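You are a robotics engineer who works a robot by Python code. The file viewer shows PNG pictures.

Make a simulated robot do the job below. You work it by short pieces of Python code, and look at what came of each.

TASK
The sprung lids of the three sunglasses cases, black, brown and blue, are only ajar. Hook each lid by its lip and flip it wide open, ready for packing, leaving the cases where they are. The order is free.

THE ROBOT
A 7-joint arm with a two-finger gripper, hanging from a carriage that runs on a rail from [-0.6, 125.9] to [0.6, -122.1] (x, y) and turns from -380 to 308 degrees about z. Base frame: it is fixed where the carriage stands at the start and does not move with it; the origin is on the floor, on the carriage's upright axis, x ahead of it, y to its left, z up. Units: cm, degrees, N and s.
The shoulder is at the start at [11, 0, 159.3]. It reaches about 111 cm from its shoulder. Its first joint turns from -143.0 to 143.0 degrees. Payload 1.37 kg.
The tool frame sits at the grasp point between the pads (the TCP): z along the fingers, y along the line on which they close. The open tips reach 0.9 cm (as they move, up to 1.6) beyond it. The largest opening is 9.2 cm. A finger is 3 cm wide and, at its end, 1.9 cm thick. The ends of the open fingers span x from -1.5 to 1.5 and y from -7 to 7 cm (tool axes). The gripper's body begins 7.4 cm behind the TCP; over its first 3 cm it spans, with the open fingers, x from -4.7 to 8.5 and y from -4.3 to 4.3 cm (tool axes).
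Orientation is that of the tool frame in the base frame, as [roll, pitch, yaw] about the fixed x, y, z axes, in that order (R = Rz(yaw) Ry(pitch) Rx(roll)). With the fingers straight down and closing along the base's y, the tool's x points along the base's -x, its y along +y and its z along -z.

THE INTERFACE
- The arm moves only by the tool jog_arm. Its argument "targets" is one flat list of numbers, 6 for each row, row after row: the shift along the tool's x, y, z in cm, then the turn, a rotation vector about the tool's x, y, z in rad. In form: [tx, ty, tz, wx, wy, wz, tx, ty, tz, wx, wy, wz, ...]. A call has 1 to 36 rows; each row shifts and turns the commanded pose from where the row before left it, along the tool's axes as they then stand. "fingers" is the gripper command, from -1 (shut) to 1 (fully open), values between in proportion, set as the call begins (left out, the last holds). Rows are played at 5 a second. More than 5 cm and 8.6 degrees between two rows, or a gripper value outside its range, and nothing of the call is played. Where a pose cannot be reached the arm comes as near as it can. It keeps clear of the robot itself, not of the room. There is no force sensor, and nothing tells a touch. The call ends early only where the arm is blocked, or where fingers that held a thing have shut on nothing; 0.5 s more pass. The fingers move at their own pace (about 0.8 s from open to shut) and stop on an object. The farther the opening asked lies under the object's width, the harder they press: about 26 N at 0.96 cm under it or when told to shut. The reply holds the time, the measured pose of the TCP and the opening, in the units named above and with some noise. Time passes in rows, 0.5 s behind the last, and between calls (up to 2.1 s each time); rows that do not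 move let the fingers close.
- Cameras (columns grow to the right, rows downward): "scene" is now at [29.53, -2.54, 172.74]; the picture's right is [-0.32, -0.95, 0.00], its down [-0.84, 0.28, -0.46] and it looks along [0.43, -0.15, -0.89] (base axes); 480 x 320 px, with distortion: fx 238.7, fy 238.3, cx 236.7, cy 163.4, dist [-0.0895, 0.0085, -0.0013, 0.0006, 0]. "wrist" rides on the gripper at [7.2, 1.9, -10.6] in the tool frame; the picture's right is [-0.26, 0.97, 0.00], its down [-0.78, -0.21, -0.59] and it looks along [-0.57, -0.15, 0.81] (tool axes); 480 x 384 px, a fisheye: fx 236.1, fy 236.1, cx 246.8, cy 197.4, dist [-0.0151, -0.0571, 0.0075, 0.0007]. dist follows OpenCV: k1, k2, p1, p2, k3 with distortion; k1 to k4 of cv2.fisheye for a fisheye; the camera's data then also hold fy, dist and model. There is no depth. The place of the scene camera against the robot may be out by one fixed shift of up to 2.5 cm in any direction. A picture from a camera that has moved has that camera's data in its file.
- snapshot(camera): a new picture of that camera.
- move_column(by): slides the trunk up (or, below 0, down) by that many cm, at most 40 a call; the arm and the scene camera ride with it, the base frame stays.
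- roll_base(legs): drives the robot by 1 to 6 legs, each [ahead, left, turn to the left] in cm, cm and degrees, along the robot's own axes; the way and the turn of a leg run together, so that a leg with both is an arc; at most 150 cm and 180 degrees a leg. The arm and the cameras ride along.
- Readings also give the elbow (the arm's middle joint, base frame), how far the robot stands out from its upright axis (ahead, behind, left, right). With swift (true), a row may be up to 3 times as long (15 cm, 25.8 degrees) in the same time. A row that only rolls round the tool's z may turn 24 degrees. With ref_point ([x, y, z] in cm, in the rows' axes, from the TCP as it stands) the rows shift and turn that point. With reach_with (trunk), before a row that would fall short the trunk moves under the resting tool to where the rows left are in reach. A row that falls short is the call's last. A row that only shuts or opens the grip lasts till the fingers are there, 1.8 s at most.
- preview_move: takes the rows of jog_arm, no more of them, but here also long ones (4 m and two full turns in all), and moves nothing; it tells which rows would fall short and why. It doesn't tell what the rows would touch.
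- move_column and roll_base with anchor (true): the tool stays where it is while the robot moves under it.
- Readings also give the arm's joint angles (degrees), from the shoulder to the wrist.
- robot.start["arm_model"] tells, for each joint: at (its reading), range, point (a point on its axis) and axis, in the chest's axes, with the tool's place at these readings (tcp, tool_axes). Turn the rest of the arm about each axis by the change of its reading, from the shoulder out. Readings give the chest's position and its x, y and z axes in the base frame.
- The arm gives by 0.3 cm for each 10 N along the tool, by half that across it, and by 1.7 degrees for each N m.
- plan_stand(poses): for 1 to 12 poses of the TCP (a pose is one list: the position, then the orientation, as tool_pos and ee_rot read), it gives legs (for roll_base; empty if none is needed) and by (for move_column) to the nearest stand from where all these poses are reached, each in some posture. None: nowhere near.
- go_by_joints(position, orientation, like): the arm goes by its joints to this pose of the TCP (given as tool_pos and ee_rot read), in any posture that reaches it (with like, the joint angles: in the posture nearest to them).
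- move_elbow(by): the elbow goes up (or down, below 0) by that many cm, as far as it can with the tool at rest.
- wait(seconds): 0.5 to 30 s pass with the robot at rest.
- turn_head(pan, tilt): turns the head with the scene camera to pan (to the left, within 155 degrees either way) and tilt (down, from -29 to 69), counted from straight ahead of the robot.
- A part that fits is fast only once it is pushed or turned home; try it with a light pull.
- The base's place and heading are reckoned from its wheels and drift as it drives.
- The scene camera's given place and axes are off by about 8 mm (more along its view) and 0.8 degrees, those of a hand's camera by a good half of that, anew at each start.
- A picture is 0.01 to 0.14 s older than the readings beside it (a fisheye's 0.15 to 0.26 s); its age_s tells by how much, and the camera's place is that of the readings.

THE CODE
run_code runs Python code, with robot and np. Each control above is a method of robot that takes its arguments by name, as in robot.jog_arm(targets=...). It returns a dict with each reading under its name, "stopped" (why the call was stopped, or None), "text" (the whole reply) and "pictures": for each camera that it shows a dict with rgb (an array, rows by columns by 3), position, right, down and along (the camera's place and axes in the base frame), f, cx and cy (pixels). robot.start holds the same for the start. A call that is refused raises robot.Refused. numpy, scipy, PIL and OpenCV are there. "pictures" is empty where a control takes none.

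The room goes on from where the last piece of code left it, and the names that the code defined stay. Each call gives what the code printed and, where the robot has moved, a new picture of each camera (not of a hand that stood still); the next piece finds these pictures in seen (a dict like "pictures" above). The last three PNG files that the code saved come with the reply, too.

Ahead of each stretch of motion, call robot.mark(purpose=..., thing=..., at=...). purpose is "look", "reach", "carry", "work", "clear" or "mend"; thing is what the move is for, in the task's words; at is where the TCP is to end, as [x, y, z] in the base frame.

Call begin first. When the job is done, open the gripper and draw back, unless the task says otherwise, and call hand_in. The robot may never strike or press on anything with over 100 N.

Request:
begin()

```text
The code runs in /workdir/runs/start0.
t: 0.0
tool_pos: [37.67, -54.92, 107.1]
ee_rot: [180.0, 0.1, 179.9]
opening: 9.22
joint angles: [16.7, 37.4, 36.1, -8.9, -23.8, -21.2, -76.4]
elbow: [33.24, -36.98, 145.47]
trunk travel left (down, up): [-42.5, 15.6]
robot x, y, heading: [0.07, -0.29, 0.0]
stands out: [43.1, 14.0, 10.0, 62.0]
chest position: [-0.1, 0.02, 150.6]
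chest axes: [[1.0, 0.0, 0.0], [0.0, 1.0, 0.0], [0.0, 0.0, 1.0]]
head pan, tilt: [-18.6, 62.9]
at 0 s; pictures: scene, wrist
```

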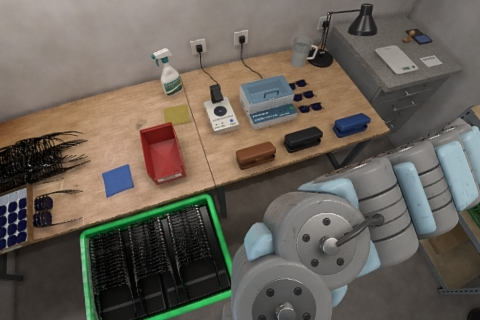

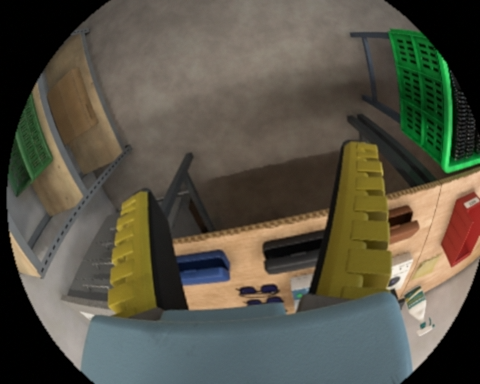

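```python
from PIL import Image
import cv2
s=robot.start
for k,v in s.items():
    if k!='pictures': print(k,v)
for c,p in s['pictures'].items():
    print(c,{k:v for k,v in p.items() if k!='rgb'})
def crop(p,box,sc,name):
    im=Image.fromarray(p['rgb']).crop(box)
    im=im.resize((int(im.width*sc),int(im.height*sc)),Image.BICUBIC)
    im.save(name)
crop(s['pictures']['scene'],(220,95,400,185),7,'a.png')
crop(s['pictures']['wrist'],(160,180,440,320),5,'b.png')
crop(s['pictures']['scene'],(0,0,480,320),3,'c.png')
```

```text
stopped None
text t: 0.0
tool_pos: [37.67, -54.92, 107.1]
ee_rot: [180.0, 0.1, 179.9]
opening: 9.22
joint angles: [16.7, 37.4, 36.1, -8.9, -23.8, -21.2, -76.4]
elbow: [33.24, -36.98, 145.47]
trunk travel left (down, up): [-42.5, 15.6]
robot x, y, heading: [0.07, -0.29, 0.0]
stands out: [43.1, 14.0, 10.0, 62.0]
chest position: [-0.1, 0.02, 150.6]
chest axes: [[1.0, 0.0, 0.0], [0.0, 1.0, 0.0], [0.0, 0.0, 1.0]]
head pan, tilt: [-18.6, 62.9]
t 0.0
tool_pos [37.67, -54.92, 107.1]
ee_rot [180.0, 0.1, 179.9]
opening 9.22
joint angles [16.7, 37.4, 36.1, -8.9, -23.8, -21.2, -76.4]
elbow [33.24, -36.98, 145.47]
trunk travel left (down, up) [-42.5, 15.6]
robot x, y, heading [0.07, -0.29, 0.0]
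stands out [43.1, 14.0, 10.0, 62.0]
chest position [-0.1, 0.02, 150.6]
chest axes [[1.0, 0.0, 0.0], [0.0, 1.0, 0.0], [0.0, 0.0, 1.0]]
head pan, tilt [-18.6, 62.9]
arm_model {'at': [16.69, 37.43, 36.1, -8.94, -23.82, -21.17, -76.4], 'range': [[-141.0, 141.0], [-24.0, 37.0], [-36.0, 36.0], [-17.0, 37.0], [-164.0, 164.0], [-39.0, 39.0], [-172.0, 172.0]], 'point': [[11.0, 0.0, 8.5], [21.27, -3.08, -7.19], [31.05, -10.2, -2.51], [33.25, -36.83, -5.24], [34.68, -42.76, -8.29], [37.62, -54.91, -22.41], [37.62, -54.91, -28.41]], 'axis': [[0.0, 0.0, -1.0], [-0.8616, -2.8736, 0.0], [0.727, -0.218, -1.8504], [-3.7263, -0.1598, -1.4453], [0.2104, -0.8697, -0.4464], [-2.9158, -0.7056, 0.0002], [-0.0002, 0.0004, -1.0]], 'slides': [False, False, False, False, False, False, False], 'tcp': [37.62, -54.9, -43.7], 'tool_axes': [[-1.0, 0.0, 0.0002], [0.0, 1.0, 0.0004], [-0.0002, 0.0004, -1.0]]}
scene {'position': array([ 29.53,  -2.54, 172.74]), 'right': array([-0.3192, -0.9477,  0.    ]), 'down': array([-0.8435,  0.2841, -0.4559]), 'along': array([ 0.4321, -0.1455, -0.89  ]), 'f': 238.7, 'cx': 236.7, 'cy': 163.4, 'fy': 238.3, 'dist': array([-0.0895,  0.0085, -0.0013,  0.0006,  0.    ]), 'model': 'radial', 'age_s': 0.023}
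wrist {'position': array([ 30.34, -52.86, 117.49]), 'right': array([0.2621, 0.9651, 0.0014]), 'down': array([ 0.7804, -0.2127,  0.5881]), 'along': array([ 0.5678, -0.153 , -0.8089]), 'f': 236.1, 'cx': 246.8, 'cy': 197.4, 'fy': 236.1, 'dist': array([-0.0151, -0.0571,  0.0075,  0.0007]), 'model': 'fisheye', 'age_s': 0.209}
at 0 s; pictures: a.png, b.png, c.png
```

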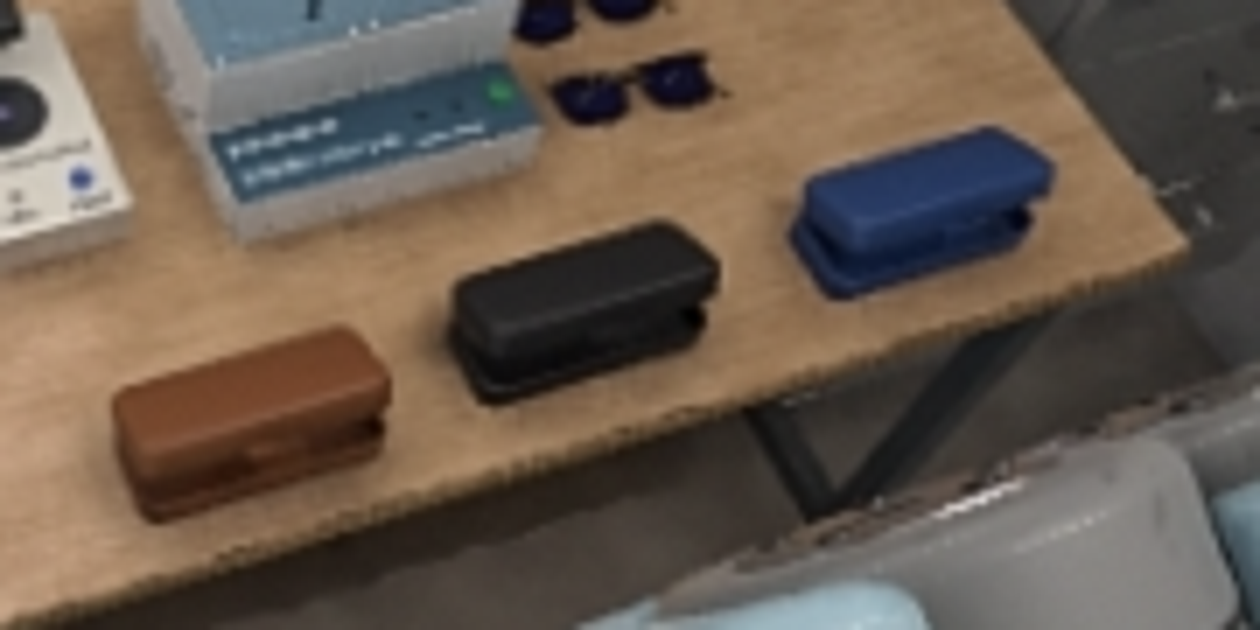

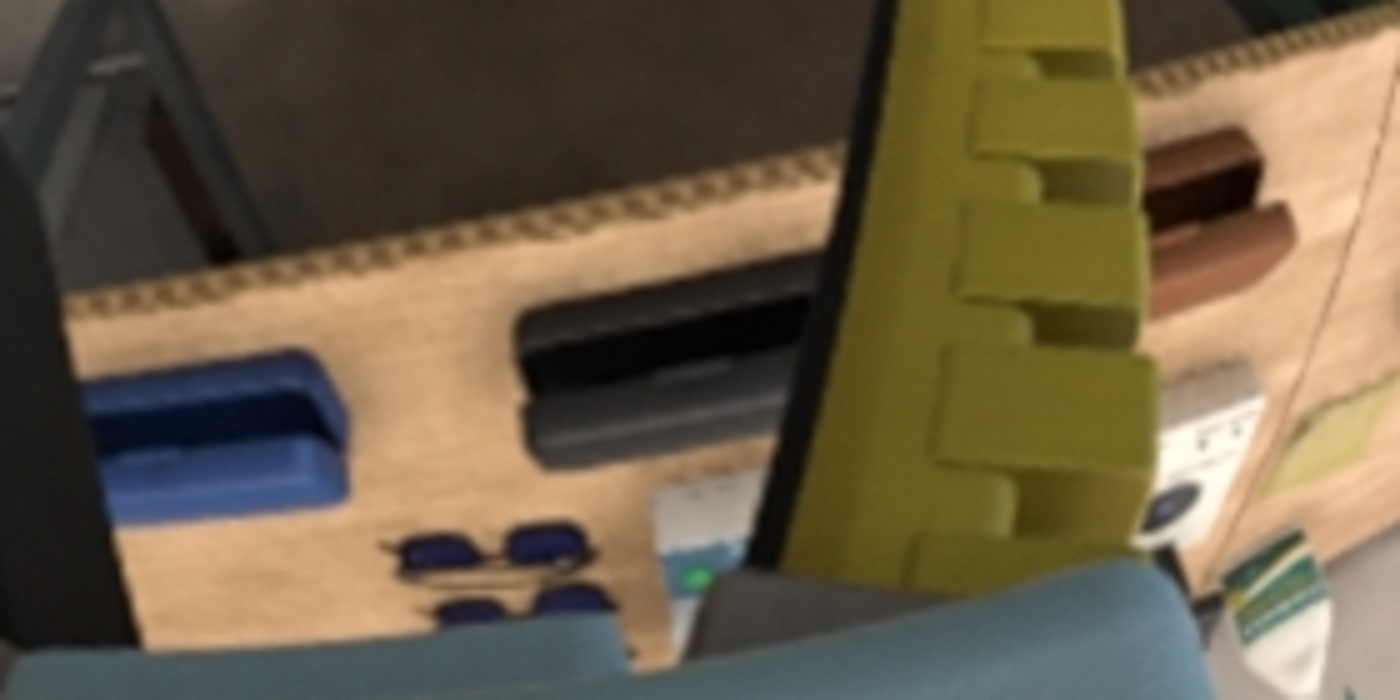

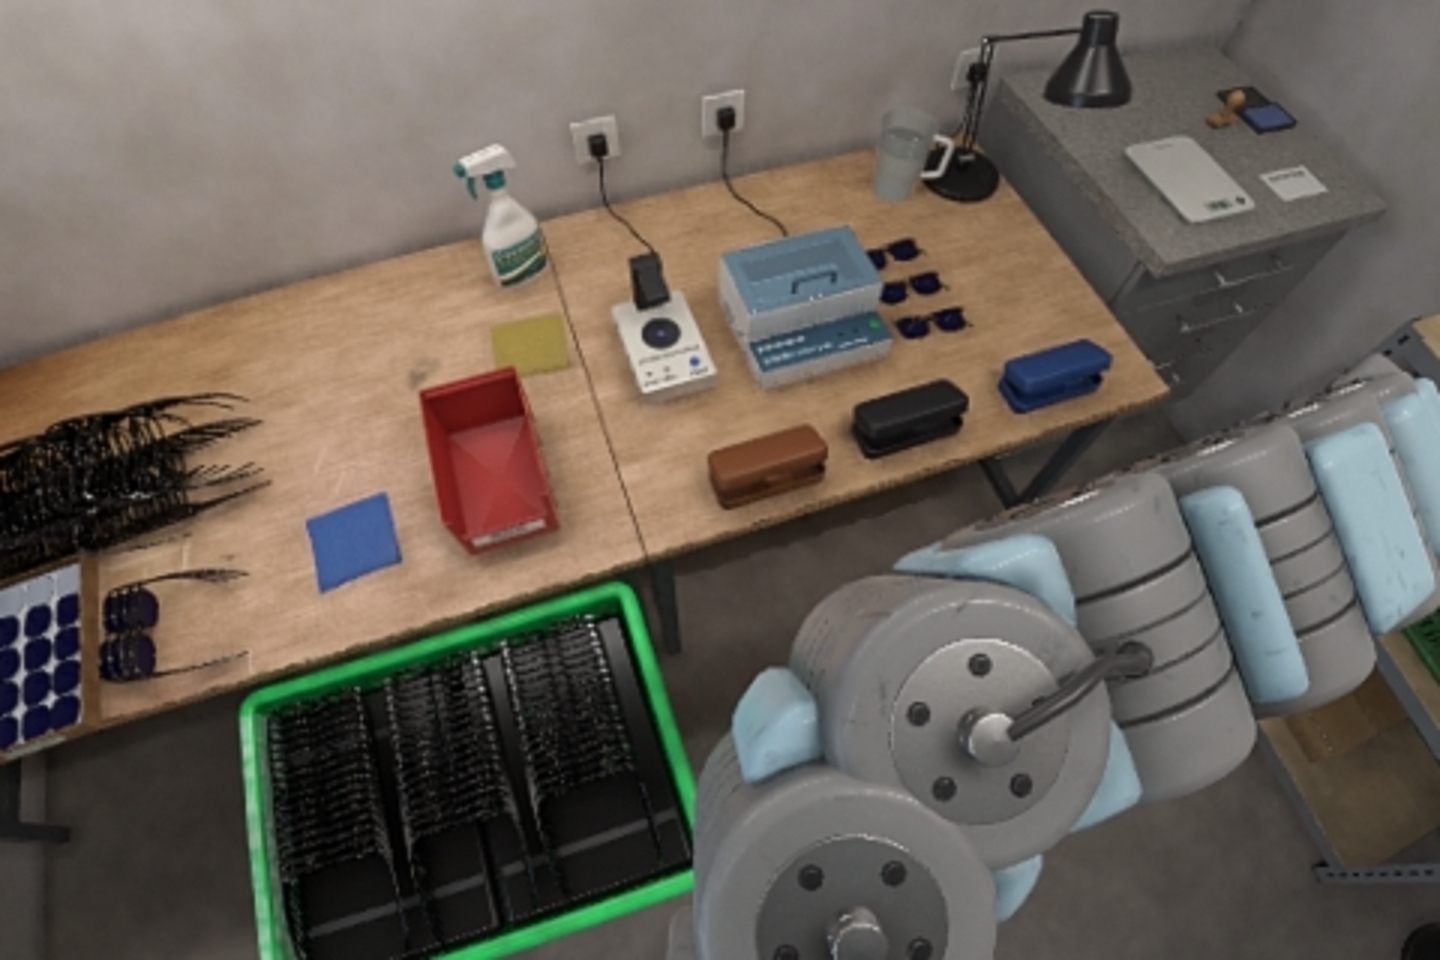

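```python
from scipy.spatial.transform import Rotation as Rot
def KD(p):
    return np.array([[p['f'],0,p['cx']],[0,p['fy'],p['cy']],[0,0,1.]]),np.array(p['dist'],float)
def RM(p): return np.array([p['right'],p['down'],p['along']]).T
def ray(p,u,v):
    K,D=KD(p); a=np.array([[[u,v]]],float)
    n=(cv2.fisheye.undistortPoints(a,K,D) if p['model']=='fisheye' else cv2.undistortPoints(a,K,D))[0,0]
    d=RM(p)@np.array([n[0],n[1],1]); return np.array(p['position'],float),d/np.linalg.norm(d)
def proj(p,P):
    P=np.atleast_2d(np.array(P,float)); c=(P-p['position'])@RM(p); K,D=KD(p)
    if p['model']=='fisheye':
        r=np.hypot(c[:,0],c[:,1]); th=np.arctan2(r,c[:,2]); td=th*(1+D[0]*th**2+D[1]*th**4+D[2]*th**6+D[3]*th**8)
        return np.c_[K[0,0]*td*c[:,0]/r+K[0,2],K[1,1]*td*c[:,1]/r+K[1,2]]
    return cv2.projectPoints(c.reshape(-1,1,3),np.zeros(3),np.zeros(3),K,D)[0].reshape(-1,2)
def onz(p,u,v,z):
    o,d=ray(p,u,v); return o+d*(z-o[2])/d[2]
def tri(*obs):
    A=np.zeros((3,3));b=np.zeros(3);R=[]
    for p,u,v in obs:
        o,d=ray(p,u,v);M=np.eye(3)-np.outer(d,d);A+=M;b+=M@o;R.append((o,M))
    x=np.linalg.solve(A,b);return x.round(2),[round(float(np.linalg.norm(M@(x-o))),2) for o,M in R]
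def avg(cam,n=8):
    ps=[robot.snapshot(camera=cam)['pictures'][cam] for i in range(n)]
    p=dict(ps[-1]); p['rgb']=np.mean([q['rgb'].astype(float) for q in ps],0).round().astype(np.uint8)
    for k in ['position','right','down','along']: p[k]=np.mean([q[k] for q in ps],0)
    return p
from PIL import ImageDraw
def crop(p,box,sc,name,gam=1.0,grid=10,lines=None,pts=None):
    a=(255*(p['rgb']/255.)**gam).astype(np.uint8)
    im=Image.fromarray(a).crop(box)
    im=im.resize((int(im.width*sc),int(im.height*sc)),Image.BICUBIC)
    d=ImageDraw.Draw(im)
    T=lambda u,v:((u+.5-box[0])*sc,(v+.5-box[1])*sc)
    if grid:
        for u in range((box[0]//grid+1)*grid,box[2],grid):
            x=T(u,0)[0]; d.line([(x,0),(x,8)],fill='yellow'); d.text((x-8,10),str(u),fill='yellow')
            for v in range((box[1]//grid+1)*grid,box[3],grid):
                x,y=T(u,v); d.ellipse([x-1,y-1,x+1,y+1],fill='yellow')
        for v in range((box[1]//grid+1)*grid,box[3],grid):
            y=T(0,v)[1]; d.line([(0,y),(8,y)],fill='yellow'); d.text((10,y-5),str(v),fill='yellow')
    for L,col in (lines or []):
        q=proj(p,L); d.line([T(*x) for x in q],fill=col,width=1)
    for P,col in (pts or []):
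        for x in proj(p,P):
            x,y=T(*x); d.ellipse([x-3,y-3,x+3,y+3],outline=col)
    im.save(name)
S0=avg('scene');W0=avg('wrist')
print({k:v for k,v in S0.items() if k!='rgb'},{k:v for k,v in W0.items() if k!='rgb'})
crop(S0,(225,100,395,180),9,'a.png',0.7)
crop(W0,(165,215,335,315),9,'b.png',0.7)
crop(W0,(370,170,460,300),9,'c.png',0.7)
```

```text
{'position': array([ 29.53,  -2.54, 172.74]), 'right': array([-0.3192, -0.9477,  0.    ]), 'down': array([-0.8435,  0.2841, -0.4559]), 'along': array([ 0.4321, -0.1455, -0.89  ]), 'f': 238.7, 'cx': 236.7, 'cy': 163.4, 'fy': 238.3, 'dist': array([-0.0895,  0.0085, -0.0013,  0.0006,  0.    ]), 'model': 'radial', 'age_s': 0.023} {'position': array([ 30.34, -52.86, 117.49]), 'right': array([0.2621, 0.9651, 0.0014]), 'down': array([ 0.7804, -0.2127,  0.5881]), 'along': array([ 0.5678, -0.153 , -0.8089]), 'f': 236.1, 'cx': 246.8, 'cy': 197.4, 'fy': 236.1, 'dist': array([-0.0151, -0.0571,  0.0075,  0.0007]), 'model': 'fisheye', 'age_s': 0.209}
at 0 s; pictures: a.png, b.png, c.png
```

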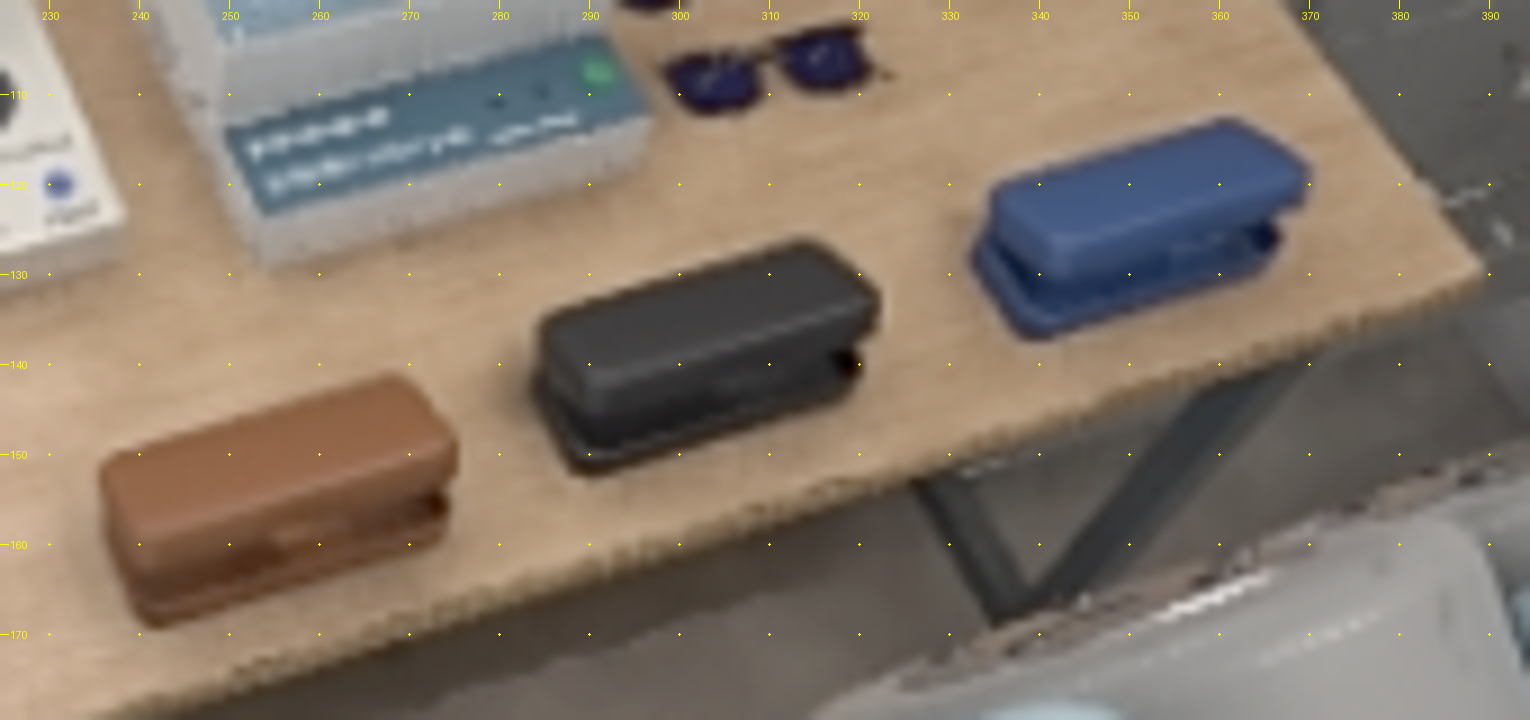

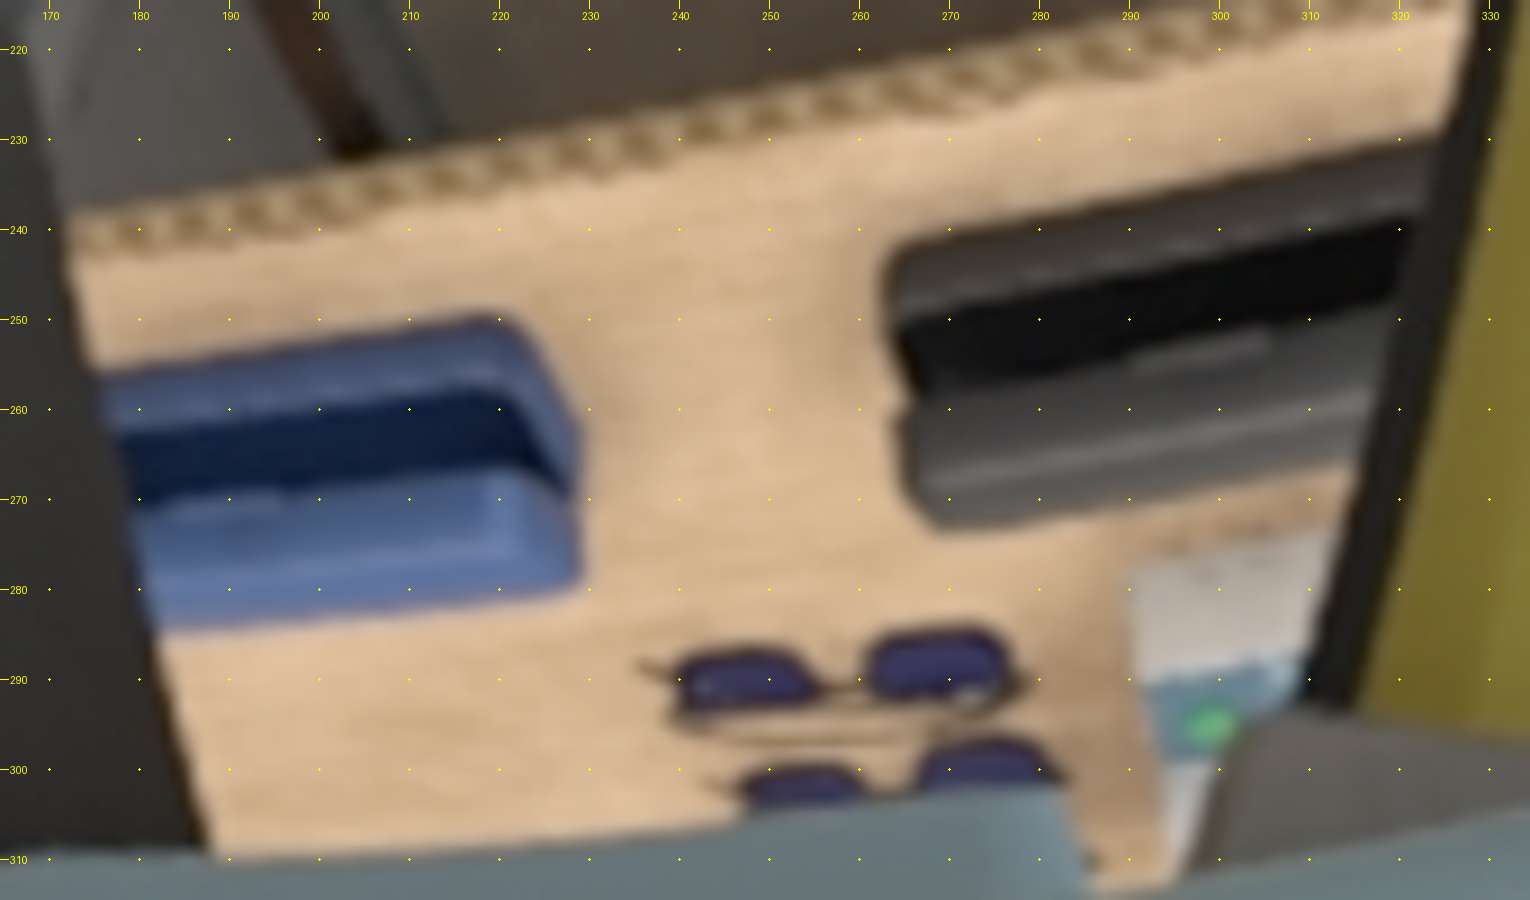

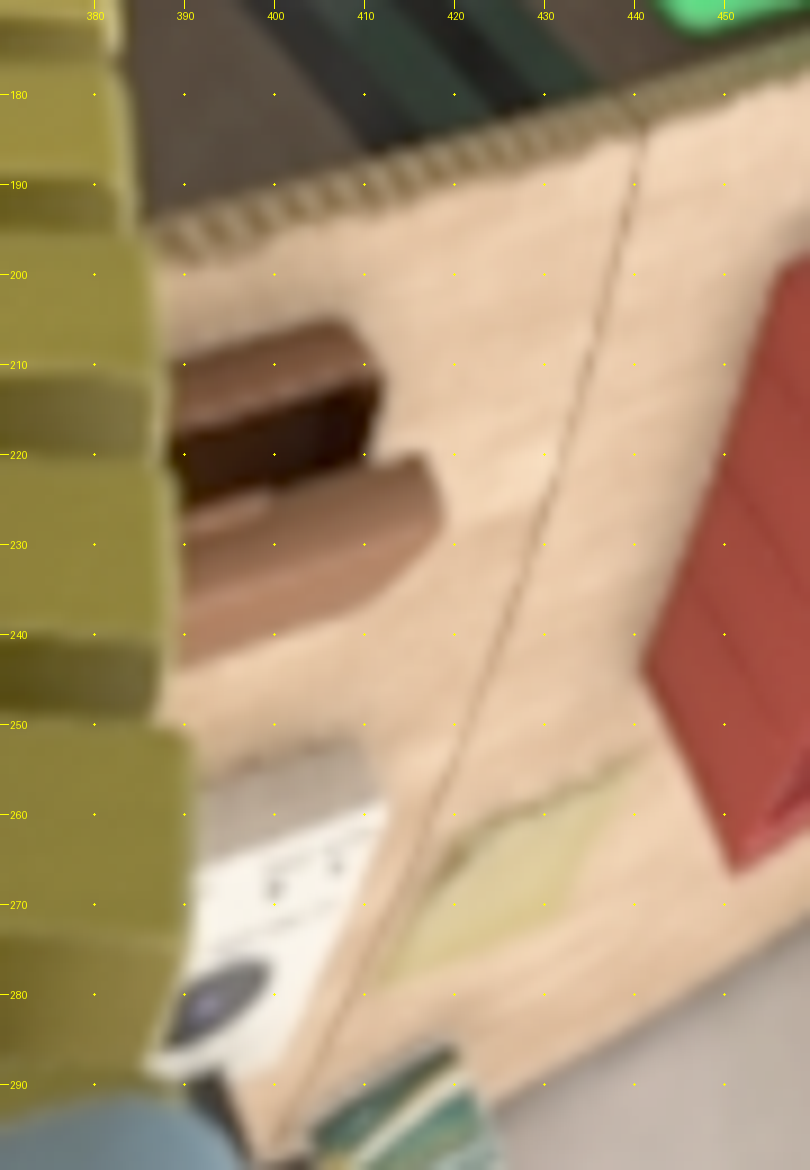

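```python
print('green',tri((S0,291,107.7),(W0,299,295)))
print('lensL',tri((S0,304,109),(W0,269,288.5)))
print('lensR',tri((S0,316,106.3),(W0,247.5,290)))
print('seam',tri((S0,215.5,186),(W0,441,183.5)))
print('black lip',tri((S0,307,142.3),(W0,298,253.5)))
print('blue lip',tri((S0,357,126.3),(W0,189.5,270.7)))
print('brown lip L',tri((S0,255,159.5),(W0,399.3,224.5)))
print('cloth',tri((S0,189.5,121.5),(W0,420,263)))
print('dial',tri((S0,220,110.5),(W0,392.7,281)))
crop(S0,(150,70,300,200),8,'a.png',0.8)
```

```text
green (array([ 95.36, -53.55,  80.99]), [0.58, 0.58])
lensL (array([ 96.12, -62.7 ,  75.96]), [0.76, 0.76])
lensR (array([ 96.07, -69.97,  75.41]), [0.65, 0.65])
seam (array([68.79, -6.09, 76.56]), [0.07, 0.07])
black lip (array([ 74.44, -51.83,  81.21]), [0.59, 0.59])
blue lip (array([ 75.1 , -80.19,  80.56]), [0.74, 0.74])
brown lip L (array([ 72.78, -25.42,  82.32]), [0.08, 0.08])
cloth (array([106.22,  -3.66,  77.09]), [0.47, 0.47])
dial (array([104.69, -19.32,  80.87]), [0.29, 0.29])
at 0 s; pictures: a.png
```

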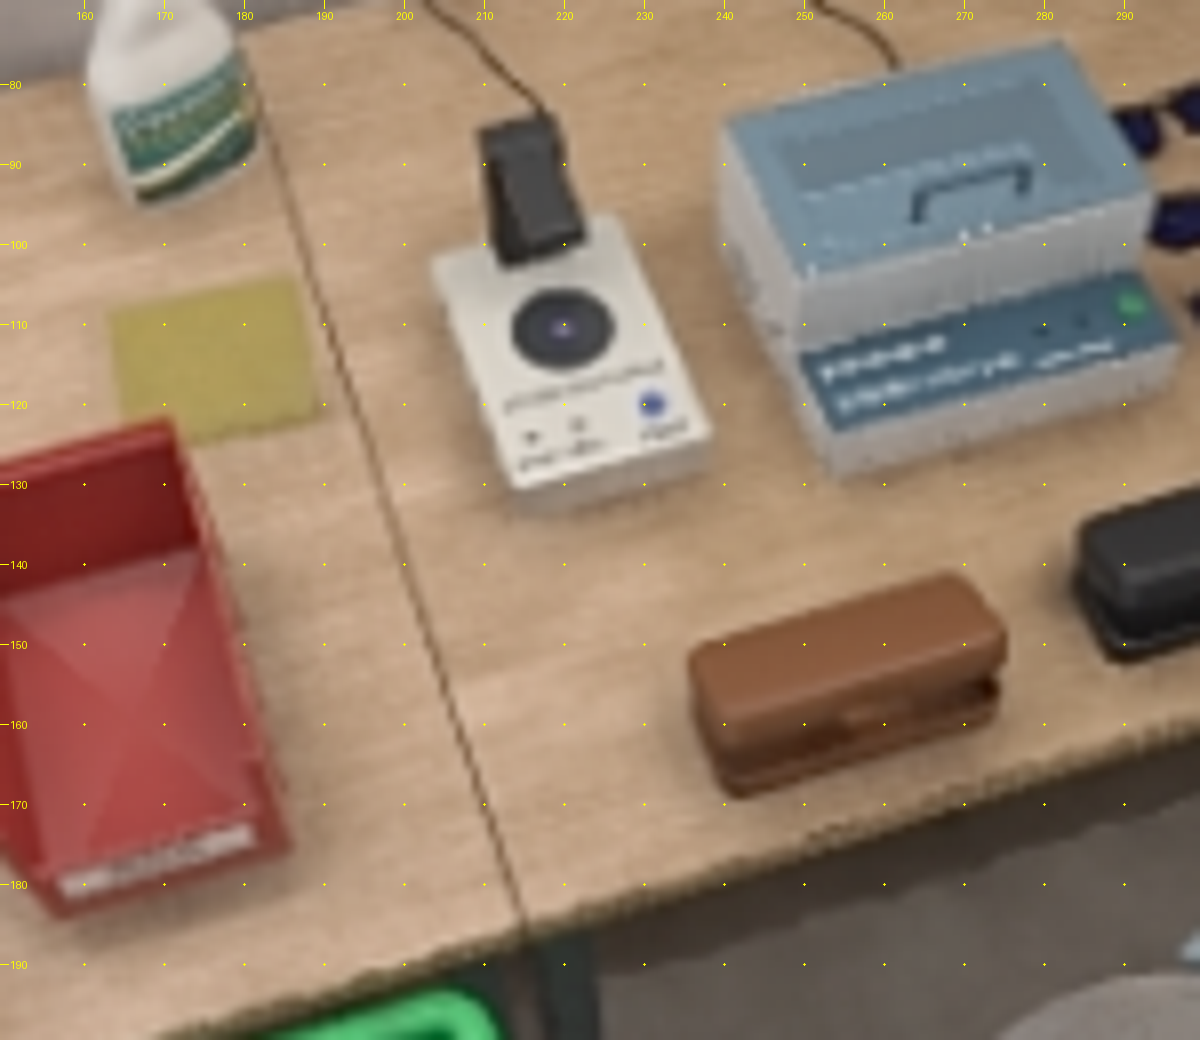

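```python
def Rtool(phi,yaw=0):
    f=np.radians(phi)
    z=np.array([np.cos(f),0,-np.sin(f)]);y=np.array([0,1.,0]);x=np.cross(y,z)
    return Rot.from_euler('z',yaw,degrees=True).as_matrix()@np.c_[x,y,z]
def eul(R): return Rot.from_matrix(R).as_euler('xyz',degrees=True)
def Rof(e): return Rot.from_euler('xyz',e,degrees=True).as_matrix()
e=list(eul(Rtool(40)));print(e)
def poses(y): return [[66,y,83]+e,[74,y,79.5]+e,[81,y,84]+e]
for ys in ([-27],[-52],[-80],[-27,-52],[-27,-52,-80]):
    r=robot.plan_stand(poses=sum([poses(y) for y in ys],[]));print(ys,r['text'])
def rel(p0,R0,p1,R1):
    return list(R0.T@(np.array(p1)-np.array(p0)))+list(Rot.from_matrix(R0.T@R1).as_rotvec())
p0=np.array(s['tool_pos']);R0=Rof(s['ee_rot'])
for y in (-27,-52):
    print(robot.preview_move(targets=rel(p0,R0,[66,y,83],Rtool(40)))['text'])
```

```text
[np.float64(180.0), np.float64(49.99999999999999), np.float64(180.0)]
[-27] legs: []
by: -30.0
[-52] legs: [[0.07, -15.18, 0.0]]
by: -30.0
[-80] legs: [[0.18, -37.02, 0.0]]
by: -40.0
[-27, -52] legs: [[0.03, -7.02, 0.0]]
by: -40.0
[-27, -52, -80] legs: [[0.22, -44.52, 0.0]]
by: -30.0
would fall short: row 1 (row 1: joint 2, 3 at its end (1 is at the shoulder); short by 45.3 cm and 49.0 degrees; another posture of the arm reaches the last pose; with reach_with the robot looks for a place from which the rows are in reach)
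would fall short: row 1 (row 1: the arm can't take that pose from this posture; short by 7.8 cm and 10.0 degrees; the last pose is in reach with the trunk moved by -15.0 cm; with reach_with the robot looks for a place from which the rows are in reach)
at 0 s; pictures: scene, wrist
```

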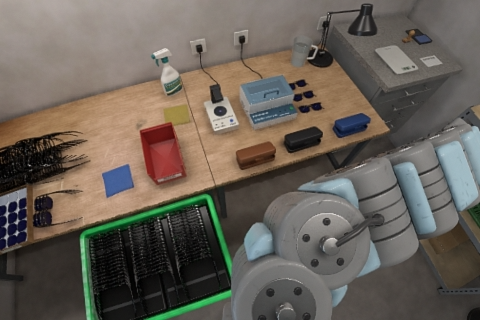

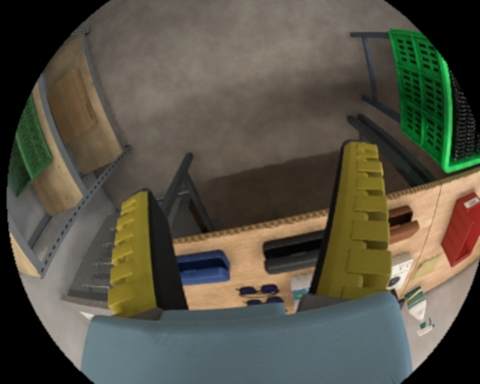

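```python
from scipy.optimize import least_squares
am=s['arm_model'];q0=np.array(am['at']);rng=np.array(am['range']);PT=np.array(am['point']);AX=np.array(am['axis'])
def fk(q,full=False):
    R=np.eye(3);t=np.zeros(3);pts=[]
    for i in range(7):
        pts.append(R@PT[i]+t)
        Ri=Rot.from_rotvec(AX[i]*np.radians(q[i]-q0[i])).as_matrix()
        t=t+R@(PT[i]-Ri@PT[i]);R=R@Ri
    p=R@np.array(am['tcp'])+t;Rt=R@np.array(am['tool_axes']).T
    return (p,Rt,np.array(pts)) if full else (p,Rt)
mid=rng.mean(1);half=(rng[:,1]-rng[:,0])/2
def ik(p,R,chest,qi=None,w=0.3):
    qi=np.clip(q0 if qi is None else qi,rng[:,0]+.01,rng[:,1]-.01)
    def f(q):
        a,B=fk(q);return np.r_[a+chest-p,30*Rot.from_matrix(R.T@B).as_rotvec(),w*((q-mid)/half)**3]
    r=least_squares(f,qi,bounds=(rng[:,0],rng[:,1]));return r.x,np.linalg.norm(r.fun[:6])
for dz in (-15,-20,-25,-30,-35,-40):
  for y in (0,-15,-27,-35,-42,-52):
    out=[]
    for P in ([64,y,86],[74,y,79.5],[81,y,84]):
        q,er=ik(np.array(P),Rtool(40),np.array([0,0,150.6+dz]))
        out.append(f"{q.round(0).astype(int).tolist()} {er:.1f}")
    print(dz,y,' | '.join(out))
```

```text
-15 0 [-58, 25, 36, -17, -30, 14, 28] 6.1 | [-96, 2, 29, -5, -37, 5, 124] 0.0 | [-49, 27, 36, -17, 141, -13, -155] 0.4
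-15 -15 [-85, 1, 36, -17, 154, -24, -87] 4.5 | [-35, 23, 36, -17, 127, -17, -149] 0.5 | [-34, 26, 36, -14, 112, -13, -134] 0.0
-15 -27 [-4, 28, 36, -17, 89, -18, -148] 6.2 | [12, 12, 12, 16, 41, -18, -27] 0.0 | [9, 15, 12, 14, 37, -19, -27] 0.0
-15 -35 [3, 30, 36, -17, 83, -17, -150] 2.1 | [22, 14, 10, 12, 48, -18, -45] 0.0 | [21, 18, 9, 9, 42, -18, -44] 0.0
-15 -42 [8, 29, 34, -15, 78, -17, -140] 0.0 | [40, 19, 2, 6, 46, -17, -63] 0.0 | [28, 23, 7, 0, 55, -14, -72] 0.8
-15 -52 [39, 18, 11, 10, 56, -23, -61] 0.0 | [37, 22, 8, 0, 61, -15, -84] 4.3 | [33, 24, 7, 0, 53, -15, -73] 6.2
-20 0 [-53, 28, 36, -17, -33, 13, 21] 10.2 | [-44, 31, 32, -17, -31, 10, 13] 0.0 | [-46, 30, 36, -17, 138, -11, -160] 3.4
-20 -15 [-12, 37, 36, -17, 31, -7, -92] 13.9 | [-29, 27, 36, -17, 117, -16, -150] 3.9 | [-26, 31, 36, -17, 112, -12, -153] 1.1
-20 -27 [2, 33, 36, -17, 67, -15, -136] 8.2 | [-14, 28, 36, -16, 102, -15, -149] 0.0 | [-16, 29, 34, -11, 82, -13, -118] 0.0
-20 -35 [8, 33, 36, -17, 67, -15, -140] 3.9 | [-8, 26, 33, -11, 87, -17, -122] 0.0 | [-7, 26, 30, -6, 71, -16, -94] 0.0
-20 -42 [13, 34, 35, -17, 68, -14, -143] 0.0 | [27, 17, 11, 11, 49, -20, -50] 0.0 | [31, 22, 5, 7, 40, -19, -50] 0.0
-20 -52 [19, 30, 28, -10, 62, -19, -115] 0.0 | [38, 24, 8, 0, 57, -17, -80] 2.0 | [34, 25, 7, 1, 50, -16, -69] 4.3
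-25 0 [-46, 32, 36, -17, -36, 9, 10] 13.9 | [-44, 34, 36, -17, -35, 7, 6] 2.0 | [-36, 37, 31, -17, -26, 5, -5] 0.0
-25 -15 [-9, 37, 36, -17, 39, -9, -103] 14.6 | [-21, 31, 36, -17, 99, -13, -145] 6.5 | [-21, 34, 36, -17, 97, -9, -146] 3.0
-25 -27 [5, 37, 36, -17, 44, -12, -118] 9.4 | [-9, 32, 36, -17, 90, -13, -147] 1.9 | [-13, 34, 36, -14, 74, -11, -124] 0.0
-25 -35 [11, 37, 36, -17, 48, -13, -125] 5.1 | [-3, 31, 35, -14, 78, -14, -131] 0.0 | [-3, 32, 30, -10, 64, -14, -104] 0.0
-25 -42 [15, 37, 36, -17, 53, -13, -131] 1.0 | [4, 29, 30, -9, 70, -17, -112] 0.0 | [23, 21, 11, 10, 42, -22, -42] 0.0
-25 -52 [23, 34, 29, -12, 53, -17, -115] 0.0 | [38, 25, 8, 0, 53, -18, -75] 0.0 | [34, 27, 7, 1, 47, -18, -66] 2.7
-30 0 [-41, 37, 36, -17, -32, 4, -4] 16.7 | [-41, 37, 36, -17, -32, 5, -4] 4.9 | [-49, 37, 36, -13, -70, 1, 41] 4.5
-30 -15 [-7, 37, 36, -17, 45, -11, -111] 16.4 | [-15, 37, 36, -17, 57, -7, -114] 7.8 | [-18, 37, 36, -17, 82, -7, -135] 4.0
-30 -27 [6, 37, 36, -17, 49, -13, -122] 11.2 | [-4, 35, 36, -17, 71, -10, -134] 3.3 | [-6, 37, 34, -17, 78, -8, -135] 0.4
-30 -35 [12, 37, 36, -17, 52, -14, -129] 7.3 | [1, 35, 36, -16, 69, -12, -134] 0.0 | [1, 35, 30, -12, 55, -12, -105] 0.0
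-30 -42 [19, 37, 32, -17, 54, -14, -129] 4.2 | [7, 33, 30, -12, 61, -15, -115] 0.0 | [20, 22, 13, 12, 43, -25, -37] 0.0
-30 -52 [26, 37, 27, -14, 46, -16, -113] 0.0 | [50, 24, -1, 7, 38, -22, -54] 0.0 | [34, 28, 7, 1, 44, -19, -62] 1.4
-35 0 [-41, 37, 36, -17, -32, 6, -4] 19.9 | [-41, 37, 36, -17, -31, 6, -4] 8.3 | [-37, 37, 36, -14, 63, -3, -100] 9.2
-35 -15 [-5, 37, 36, -17, 50, -13, -117] 18.9 | [-14, 37, 36, -17, 64, -8, -122] 9.1 | [-19, 37, 36, -17, 89, -8, -142] 7.0
-35 -27 [7, 37, 36, -17, 52, -15, -126] 14.0 | [-3, 37, 36, -17, 65, -10, -130] 4.7 | [-15, 37, 36, -9, 37, -14, -85] 4.2
-35 -35 [14, 37, 35, -17, 55, -15, -130] 10.7 | [6, 37, 33, -17, 65, -11, -131] 1.7 | [-11, 37, 36, -7, 33, -16, -83] 0.9
-35 -42 [9, 37, 36, -10, 37, -21, -102] 8.2 | [11, 36, 30, -14, 54, -13, -113] 0.0 | [19, 23, 15, 13, 43, -27, -33] 0.0
-35 -52 [10, 37, 36, -6, 32, -23, -93] 2.0 | [58, 25, -7, 7, 32, -23, -47] 0.0 | [34, 30, 7, 1, 41, -21, -59] 0.5
-40 0 [-26, 37, 36, -17, 60, -8, -109] 25.7 | [-40, 37, 35, -17, -30, 7, -5] 12.3 | [-53, 37, 36, -1, -8, -18, -21] 11.2
-40 -15 [-3, 37, 36, -17, 54, -15, -122] 21.8 | [-13, 37, 36, -17, 70, -9, -128] 11.8 | [-33, 37, 36, -2, 11, -20, -47] 9.8
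-40 -27 [-12, 37, 36, 1, 17, -32, -63] 18.4 | [-2, 37, 35, -17, 69, -11, -133] 8.1 | [-21, 37, 36, -3, 21, -20, -63] 6.0
-40 -35 [-3, 37, 36, -1, 23, -29, -74] 14.0 | [-4, 37, 36, -10, 39, -16, -96] 5.7 | [-14, 37, 36, -3, 26, -21, -70] 2.4
-40 -42 [2, 37, 36, -2, 26, -29, -79] 9.7 | [-2, 37, 36, -7, 34, -19, -89] 2.1 | [18, 24, 16, 14, 42, -29, -31] 0.0
-40 -52 [7, 37, 36, -2, 29, -28, -83] 3.1 | [61, 26, -10, 8, 29, -25, -42] 0.0 | [35, 30, 7, 3, 38, -23, -51] 0.0
at 0 s; pictures: none, as the robot has not moved
```

```python
def dist(q):
    p,R,pts=fk(np.array(q,float),True);return np.linalg.norm(pts[5]-pts[1])
for q3 in (0,12,24,36): print(q3,[round(dist([0,20,q3,q4,0,0,0]),1) for q4 in (-17,-12,-8,-4,0,4,8,16,24,37)])
print(fk(np.zeros(7),True))
def need(P,dz,phi=40):
    w=np.array(P)-21.3*Rtool(phi)[:,2]-np.array([11,0,150.6+dz-7.19])
    return np.hypot(np.hypot(w[0],w[1])-10.7,w[2])
for dz in (0,-5,-10,-15,-20):
  for y in (-20,-27,-33,-38,-42):
    path=[np.array(P,float) for P in ([62,y,89],[69,y,83],[74,y,79.5],[77,y,83],[81,y,84],[68,y,85])]
    q=q0.copy();out=[]
    for P in path:
        ch=np.array([0,0,150.6+dz]);qp=np.clip(q,rng[:,0]+.01,rng[:,1]-.01)
        def f(q):
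            a,B=fk(q);return np.r_[a+ch-P,30*Rot.from_matrix(Rtool(40).T@B).as_rotvec(),0.001*(q-qp)*np.linalg.norm(AX,axis=1),0.02*((q-mid)/half)**3]
        r=least_squares(f,qp,bounds=(rng[:,0],rng[:,1]));q=r.x
        out.append(f"{q[:4].round(0).astype(int).tolist()} {np.linalg.norm(r.fun[:6]):.1f} d{need(P,dz):.0f}")
    print(dz,y,' | '.join(out))
```

```text
0 [np.float64(51.8), np.float64(57.5), np.float64(60.9), np.float64(63.2), np.float64(64.3), np.float64(64.2), np.float64(62.9), np.float64(57.0), np.float64(47.0), np.float64(25.3)]
12 [np.float64(52.1), np.float64(57.9), np.float64(61.3), np.float64(63.6), np.float64(64.7), np.float64(64.7), np.float64(63.4), np.float64(57.4), np.float64(47.4), np.float64(25.5)]
24 [np.float64(51.2), np.float64(56.8), np.float64(60.1), np.float64(62.3), np.float64(63.4), np.float64(63.3), np.float64(62.1), np.float64(56.2), np.float64(46.3), np.float64(24.9)]
36 [np.float64(49.2), np.float64(54.4), np.float64(57.5), np.float64(59.5), np.float64(60.5), np.float64(60.3), np.float64(59.1), np.float64(53.3), np.float64(43.8), np.float64(23.5)]
(array([  8.46222025,  -4.00548938, -91.25576383]), array([[-9.99999977e-01,  7.32060078e-05,  2.85174595e-04],
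       [ 7.33126809e-05,  1.00000007e+00,  9.35386144e-05],
       [-2.85167715e-04,  9.35594926e-05, -1.00000005e+00]]), array([[ 1.10000000e+01,  0.00000000e+00,  8.50000000e+00],
       [ 2.17219075e+01, -7.72071141e-04, -7.19000000e+00],
       [ 2.17234276e+01, -4.01198201e+00, -1.95251284e+01],
       [ 1.55009757e+01, -4.00913671e+00, -4.56542479e+01],
       [ 1.54993741e+01, -4.01500925e+00, -5.24742378e+01],
       [ 8.45047568e+00, -4.01196642e+00, -6.99657650e+01],
       [ 8.45480165e+00, -4.01080336e+00, -7.59657633e+01]]))
0 -20 [-58, 9, 32, -17] 0.0 d50 | [-34, 12, 26, -10] 0.0 d59 | [7, 16, 9, -6] 0.0 d64 | [-4, 18, 15, -8] 0.0 d63 | [9, 18, 7, -6] 1.0 d65 | [-26, 18, 27, -15] 0.0 d57
0 -27 [-21, 19, 34, -17] 0.0 d53 | [-6, 17, 21, -11] 0.0 d61 | [17, 17, 7, -5] 2.0 d66 | [16, 18, 8, -4] 1.3 d65 | [15, 19, 8, -4] 3.1 d67 | [-19, 16, 27, -11] 0.0 d59
0 -33 [-9, 20, 31, -15] 0.0 d55 | [13, 18, 15, -8] 0.0 d63 | [22, 17, 8, -4] 4.1 d68 | [21, 18, 8, -3] 3.5 d68 | [20, 19, 8, -1] 5.2 d69 | [6, 12, 19, 4] 0.0 d61
0 -38 [0, 20, 29, -12] 0.0 d58 | [30, 18, 8, -2] 1.2 d65 | [26, 18, 8, -3] 6.1 d71 | [25, 19, 8, -2] 5.5 d70 | [24, 19, 8, -1] 7.2 d72 | [27, 16, 10, 3] 0.0 d63
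0 -42 [8, 19, 26, -9] 0.0 d60 | [33, 18, 8, -2] 3.1 d67 | [29, 18, 8, -2] 7.9 d72 | [28, 19, 8, -1] 7.2 d72 | [26, 20, 8, 0] 8.9 d73 | [34, 18, 8, -2] 1.3 d65
-5 -20 [-75, 3, 31, -17] 1.5 d46 | [-56, 6, 31, -9] 0.0 d55 | [-27, 13, 25, -6] 0.0 d60 | [-28, 15, 27, -6] 0.0 d60 | [-16, 18, 22, -6] 0.0 d62 | [-44, 15, 35, -15] 0.0 d53
-5 -27 [-17, 21, 36, -17] 2.9 d49 | [-14, 20, 28, -14] 0.0 d57 | [1, 19, 17, -9] 0.0 d63 | [-1, 21, 19, -10] 0.0 d62 | [14, 20, 9, -4] 0.0 d64 | [-26, 18, 33, -13] 0.0 d55
-5 -33 [-6, 24, 36, -17] 0.3 d52 | [2, 21, 23, -12] 0.0 d60 | [23, 18, 8, -3] 0.7 d65 | [23, 19, 8, -1] 0.2 d64 | [21, 20, 8, 0] 2.1 d66 | [0, 10, 24, 9] 0.0 d58
-5 -38 [-4, 23, 35, -13] 0.0 d54 | [11, 20, 20, -8] 0.0 d62 | [27, 19, 8, -2] 2.8 d67 | [26, 20, 8, -1] 2.3 d67 | [25, 20, 8, 0] 4.1 d68 | [12, 13, 19, 7] 0.0 d60
-5 -42 [3, 23, 32, -11] 0.0 d56 | [30, 20, 11, -3] 0.0 d64 | [30, 19, 8, -1] 4.6 d69 | [29, 20, 8, -1] 4.1 d69 | [27, 21, 8, 0] 5.9 d70 | [23, 16, 15, 6] 0.0 d62
-10 -20 [-74, 3, 36, -17] 3.4 d42 | [-67, 4, 34, -12] 0.0 d51 | [-43, 10, 32, -6] 0.0 d57 | [-41, 13, 34, -6] 0.0 d56 | [-30, 18, 31, -5] 0.0 d59 | [-68, 5, 36, -14] 0.0 d49
-10 -27 [-6, 26, 36, -17] 6.1 d45 | [-16, 23, 34, -16] 0.0 d54 | [-8, 22, 25, -13] 0.0 d59 | [-9, 24, 26, -13] 0.0 d59 | [-2, 24, 21, -11] 0.0 d61 | [-16, 25, 36, -17] 0.7 d52
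-10 -33 [1, 28, 36, -17] 3.2 d48 | [-3, 24, 29, -15] 0.0 d56 | [7, 22, 19, -10] 0.0 d61 | [7, 24, 19, -11] 0.0 d61 | [17, 24, 11, -7] 0.0 d63 | [-13, 23, 36, -13] 0.0 d54
-10 -38 [6, 29, 36, -17] 0.4 d51 | [8, 24, 25, -13] 0.0 d59 | [24, 21, 11, -5] 0.0 d64 | [23, 23, 11, -6] 0.0 d64 | [25, 22, 8, 0] 1.4 d66 | [8, 12, 23, 11] 0.0 d57
-10 -42 [4, 27, 36, -14] 0.0 d53 | [14, 23, 22, -9] 0.0 d61 | [31, 20, 8, -1] 1.6 d66 | [30, 21, 8, 0] 1.3 d66 | [28, 22, 7, 0] 3.2 d68 | [16, 14, 20, 9] 0.0 d59
-15 -20 [-6, 29, 36, -17] 12.0 d39 | [-22, 25, 36, -17] 4.6 d48 | [-27, 24, 35, -16] 0.0 d53 | [-25, 27, 36, -16] 0.0 d53 | [-21, 27, 32, -15] 0.0 d56 | [-18, 26, 36, -17] 6.5 d46
-15 -27 [2, 30, 36, -17] 8.6 d42 | [-12, 27, 36, -17] 1.9 d50 | [-13, 25, 31, -15] 0.0 d56 | [-12, 27, 31, -15] 0.0 d56 | [-7, 27, 26, -13] 0.0 d58 | [-9, 28, 36, -17] 3.5 d48
-15 -33 [7, 31, 36, -17] 5.3 d45 | [-6, 27, 35, -16] 0.0 d53 | [-1, 25, 26, -13] 0.0 d58 | [0, 27, 26, -13] 0.0 d58 | [6, 27, 20, -11] 0.0 d61 | [-3, 29, 36, -17] 0.7 d51
-15 -38 [10, 32, 36, -17] 2.5 d48 | [4, 27, 30, -14] 0.0 d56 | [11, 25, 21, -10] 0.0 d61 | [12, 26, 20, -10] 0.0 d61 | [19, 26, 13, -6] 0.0 d63 | [-3, 28, 36, -13] 0.0 d54
-15 -42 [13, 32, 36, -17] 0.1 d51 | [13, 27, 26, -13] 0.0 d58 | [23, 24, 14, -7] 0.0 d63 | [24, 25, 13, -7] 0.0 d63 | [28, 23, 7, 0] 0.8 d65 | [15, 14, 22, 12] 0.0 d56
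-20 -20 [-1, 37, 36, -17] 13.5 d36 | [-14, 29, 36, -17] 7.4 d44 | [-21, 28, 36, -17] 2.4 d50 | [-19, 30, 36, -17] 2.1 d51 | [-21, 31, 36, -16] 0.0 d53 | [-10, 31, 36, -17] 8.9 d43
-20 -27 [6, 36, 36, -17] 10.1 d39 | [-6, 30, 36, -17] 4.4 d47 | [-14, 28, 36, -16] 0.0 d53 | [-12, 31, 35, -16] 0.0 d53 | [-8, 31, 30, -15] 0.0 d56 | [-3, 32, 36, -17] 5.7 d45
-20 -33 [10, 36, 36, -17] 6.8 d43 | [-1, 31, 36, -17] 1.4 d50 | [-3, 28, 31, -15] 0.0 d55 | [-1, 30, 30, -15] 0.0 d56 | [4, 30, 24, -13] 0.0 d58 | [2, 32, 36, -17] 2.7 d48
-20 -38 [14, 36, 36, -17] 3.9 d46 | [1, 31, 36, -15] 0.0 d53 | [5, 27, 27, -12] 0.0 d58 | [7, 29, 25, -12] 0.0 d58 | [13, 29, 19, -10] 0.0 d61 | [5, 33, 36, -17] 0.0 d51
-20 -42 [16, 36, 36, -17] 1.5 d48 | [9, 30, 31, -14] 0.0 d55 | [14, 27, 22, -10] 0.0 d60 | [16, 29, 20, -10] 0.0 d61 | [21, 28, 13, -6] 0.0 d63 | [3, 31, 36, -13] 0.0 d54
at 0 s; pictures: none, as the robot has not moved
```

```python
print('shelf post foot',onz(W0,130,148,0),'shelf top corner guess',[onz(W0,42,276,z).round(0) for z in (60,75,90)], 'scene',[onz(S0,470,107,z).round(0) for z in (60,75,90)])
print('crate corner',tri((S0,210,195),(W0,447,170)))
def state(r): return np.array(r['tool_pos'],float),Rof(r['ee_rot'])
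def rows(p0,R0,path):
    out=[]
    for p,R in path:
        out+=rel(p0,R0,p,R);p0,R0=np.array(p,float),R
    return [float(x) for x in out]
robot.mark(purpose='reach',thing='lip of the brown case lid',at=[65,-27,86])
r=robot.move_column(by=-9);print(r['text'])
p0,R0=state(r)
def cyl(p,R):
    w=p-21.3*R[:,2]-np.array([11,0,0]);return np.array([np.arctan2(w[1],w[0]),np.hypot(w[0],w[1]),w[2]])
p1,R1=np.array([65.5,-27,85.]),Rtool(40)
c0,c1=cyl(p0,R0),cyl(p1,R1)
def way(t):
    c=c0+(c1-c0)*t;c[1]+=1.5*np.sin(np.pi*t)
    R=R0@Rot.from_rotvec(Rot.from_matrix(R0.T@R1).as_rotvec()*t).as_matrix()
    return np.array([11+c[1]*np.cos(c[0]),c[1]*np.sin(c[0]),c[2]])+21.3*R[:,2],R
path=[way(t) for t in np.linspace(0,1,15)[1:]]
for p,R in path: print(p.round(1),round(need(p,-9,np.degrees(np.arcsin(-R[2,2]))),1))
print(robot.preview_move(targets=rows(p0,R0,path+[([74,-27,79.5],R1),([77,-27,83],R1),([82,-27,84],R1),([68,-27,85],R1)]))['text'])
```

```text
shelf post foot [  60.00990723 -132.01595678    0.        ] shelf top corner guess [array([ 103., -246.,   60.]), array([  84., -196.,   75.]), array([  65., -145.,   90.])] scene [array([  74., -184.,   60.]), array([  68., -160.,   75.]), array([  62., -136.,   90.])]
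crate corner (array([65.89, -2.64, 75.25]), [0.12, 0.12])
t: 1.7
tool_pos: [37.48, -54.89, 98.03]
ee_rot: [180.0, 0.1, 179.9]
opening: 9.16
joint angles: [16.8, 37.4, 36.0, -9.0, -23.7, -21.1, -76.4]
elbow: [32.96, -36.76, 136.45]
trunk travel left (down, up): [-33.5, 24.6]
robot x, y, heading: [0.07, -0.29, 0.0]
stands out: [43.0, 14.0, 10.0, 62.0]
chest position: [-0.07, 0.02, 141.9]
chest axes: [[1.0, 0.0, -0.0001], [0.0, 1.0, 0.0], [0.0001, 0.0, 1.0]]
head pan, tilt: [-18.6, 62.9]
[ 40.5 -53.3  96.6] 52.2
[ 43.3 -51.6  95.3] 52.1
[ 46.1 -49.9  94. ] 51.9
[ 48.8 -48.1  92.8] 51.8
[ 51.3 -46.2  91.7] 51.7
[ 53.6 -44.3  90.7] 51.5
[ 55.8 -42.3  89.7] 51.4
[ 57.7 -40.2  88.8] 51.2
[ 59.5 -38.   88. ] 51.1
[ 61.1 -35.8  87.3] 50.9
[ 62.5 -33.6  86.6] 50.8
[ 63.7 -31.4  86. ] 50.7
[ 64.7 -29.2  85.5] 50.7
[ 65.5 -27.   85. ] 50.8
would fall short: row 4, 5, 8, 9, 10, 11, 12, 13, 14, 15, 18 (row 4: joint 2, 3 at its end (1 is at the shoulder); short by 3.4 cm and 4.0 degrees; another posture of the arm reaches the last pose; with reach_with the robot looks for a place from which the rows are in reach)
at 2 s; pictures: scene, wrist
```

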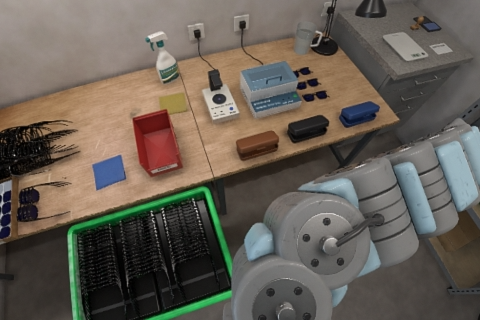

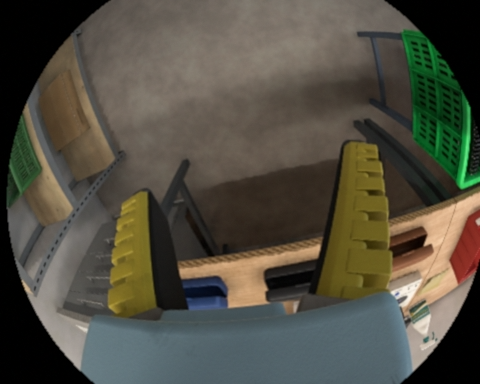

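```python
S1=avg('scene');W1=avg('wrist')
def mkway(p1,R1,br,bz):
    c0,c1=cyl(p0,R0),cyl(np.array(p1,float),R1)
    def way(t):
        c=c0+(c1-c0)*t;c[1]+=br*np.sin(np.pi*t);c[2]+=bz*np.sin(np.pi*t)
        R=R0@Rot.from_rotvec(Rot.from_matrix(R0.T@R1).as_rotvec()*t).as_matrix()
        return np.array([11+c[1]*np.cos(c[0]),c[1]*np.sin(c[0]),c[2]])+21.3*R[:,2],R
    return way
for p1,phi,br,bz in (([67,-27,83],40,3,-2),([68,-27,82.5],40,4,-2),([67,-27,82],35,3,-2),([69,-27,82],40,4,-3)):
    R1=Rtool(phi);way=mkway(p1,R1,br,bz)
    path=[way(t) for t in np.linspace(0,1,15)[1:]]
    print([(p.round(0).tolist(),round(need(p,-8.7,np.degrees(np.arcsin(-R[2,2]))))) for p,R in path[1::2]])
    print(robot.preview_move(targets=rows(p0,R0,path+[([71,-27,80],R1),([74,-27,79.5],R1),([77,-27,83],R1),([82,-27,84],R1),([75,-27,84],R1),(p1,R1)]))['text'])
```

```text
[([44.0, -52.0, 94.0], 53), ([50.0, -49.0, 91.0], 54), ([55.0, -46.0, 88.0], 55), ([60.0, -41.0, 86.0], 55), ([63.0, -37.0, 84.0], 55), ([66.0, -32.0, 83.0], 54), ([67.0, -27.0, 83.0], 53)]
would fall short: row 13, 14, 20 (row 13: joint 3, 4 at its end (1 is at the shoulder); short by 0.9 cm and 1.0 degrees; another posture of the arm reaches the last pose; with reach_with the robot looks for a place from which the rows are in reach)
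[([44.0, -53.0, 94.0], 54), ([51.0, -50.0, 91.0], 55), ([56.0, -46.0, 88.0], 56), ([61.0, -42.0, 85.0], 56), ([64.0, -37.0, 84.0], 56), ([67.0, -32.0, 83.0], 55), ([68.0, -27.0, 82.0], 54)]
every row is in reach
[([44.0, -52.0, 94.0], 53), ([50.0, -49.0, 90.0], 54), ([55.0, -45.0, 87.0], 55), ([60.0, -41.0, 85.0], 55), ([63.0, -37.0, 83.0], 55), ([66.0, -32.0, 82.0], 55), ([67.0, -27.0, 82.0], 54)]
every row is in reach
[([44.0, -53.0, 94.0], 54), ([51.0, -50.0, 90.0], 56), ([57.0, -47.0, 86.0], 57), ([61.0, -42.0, 84.0], 57), ([65.0, -37.0, 83.0], 57), ([68.0, -32.0, 82.0], 56), ([69.0, -27.0, 82.0], 55)]
every row is in reach
at 2 s; pictures: scene, wrist
```

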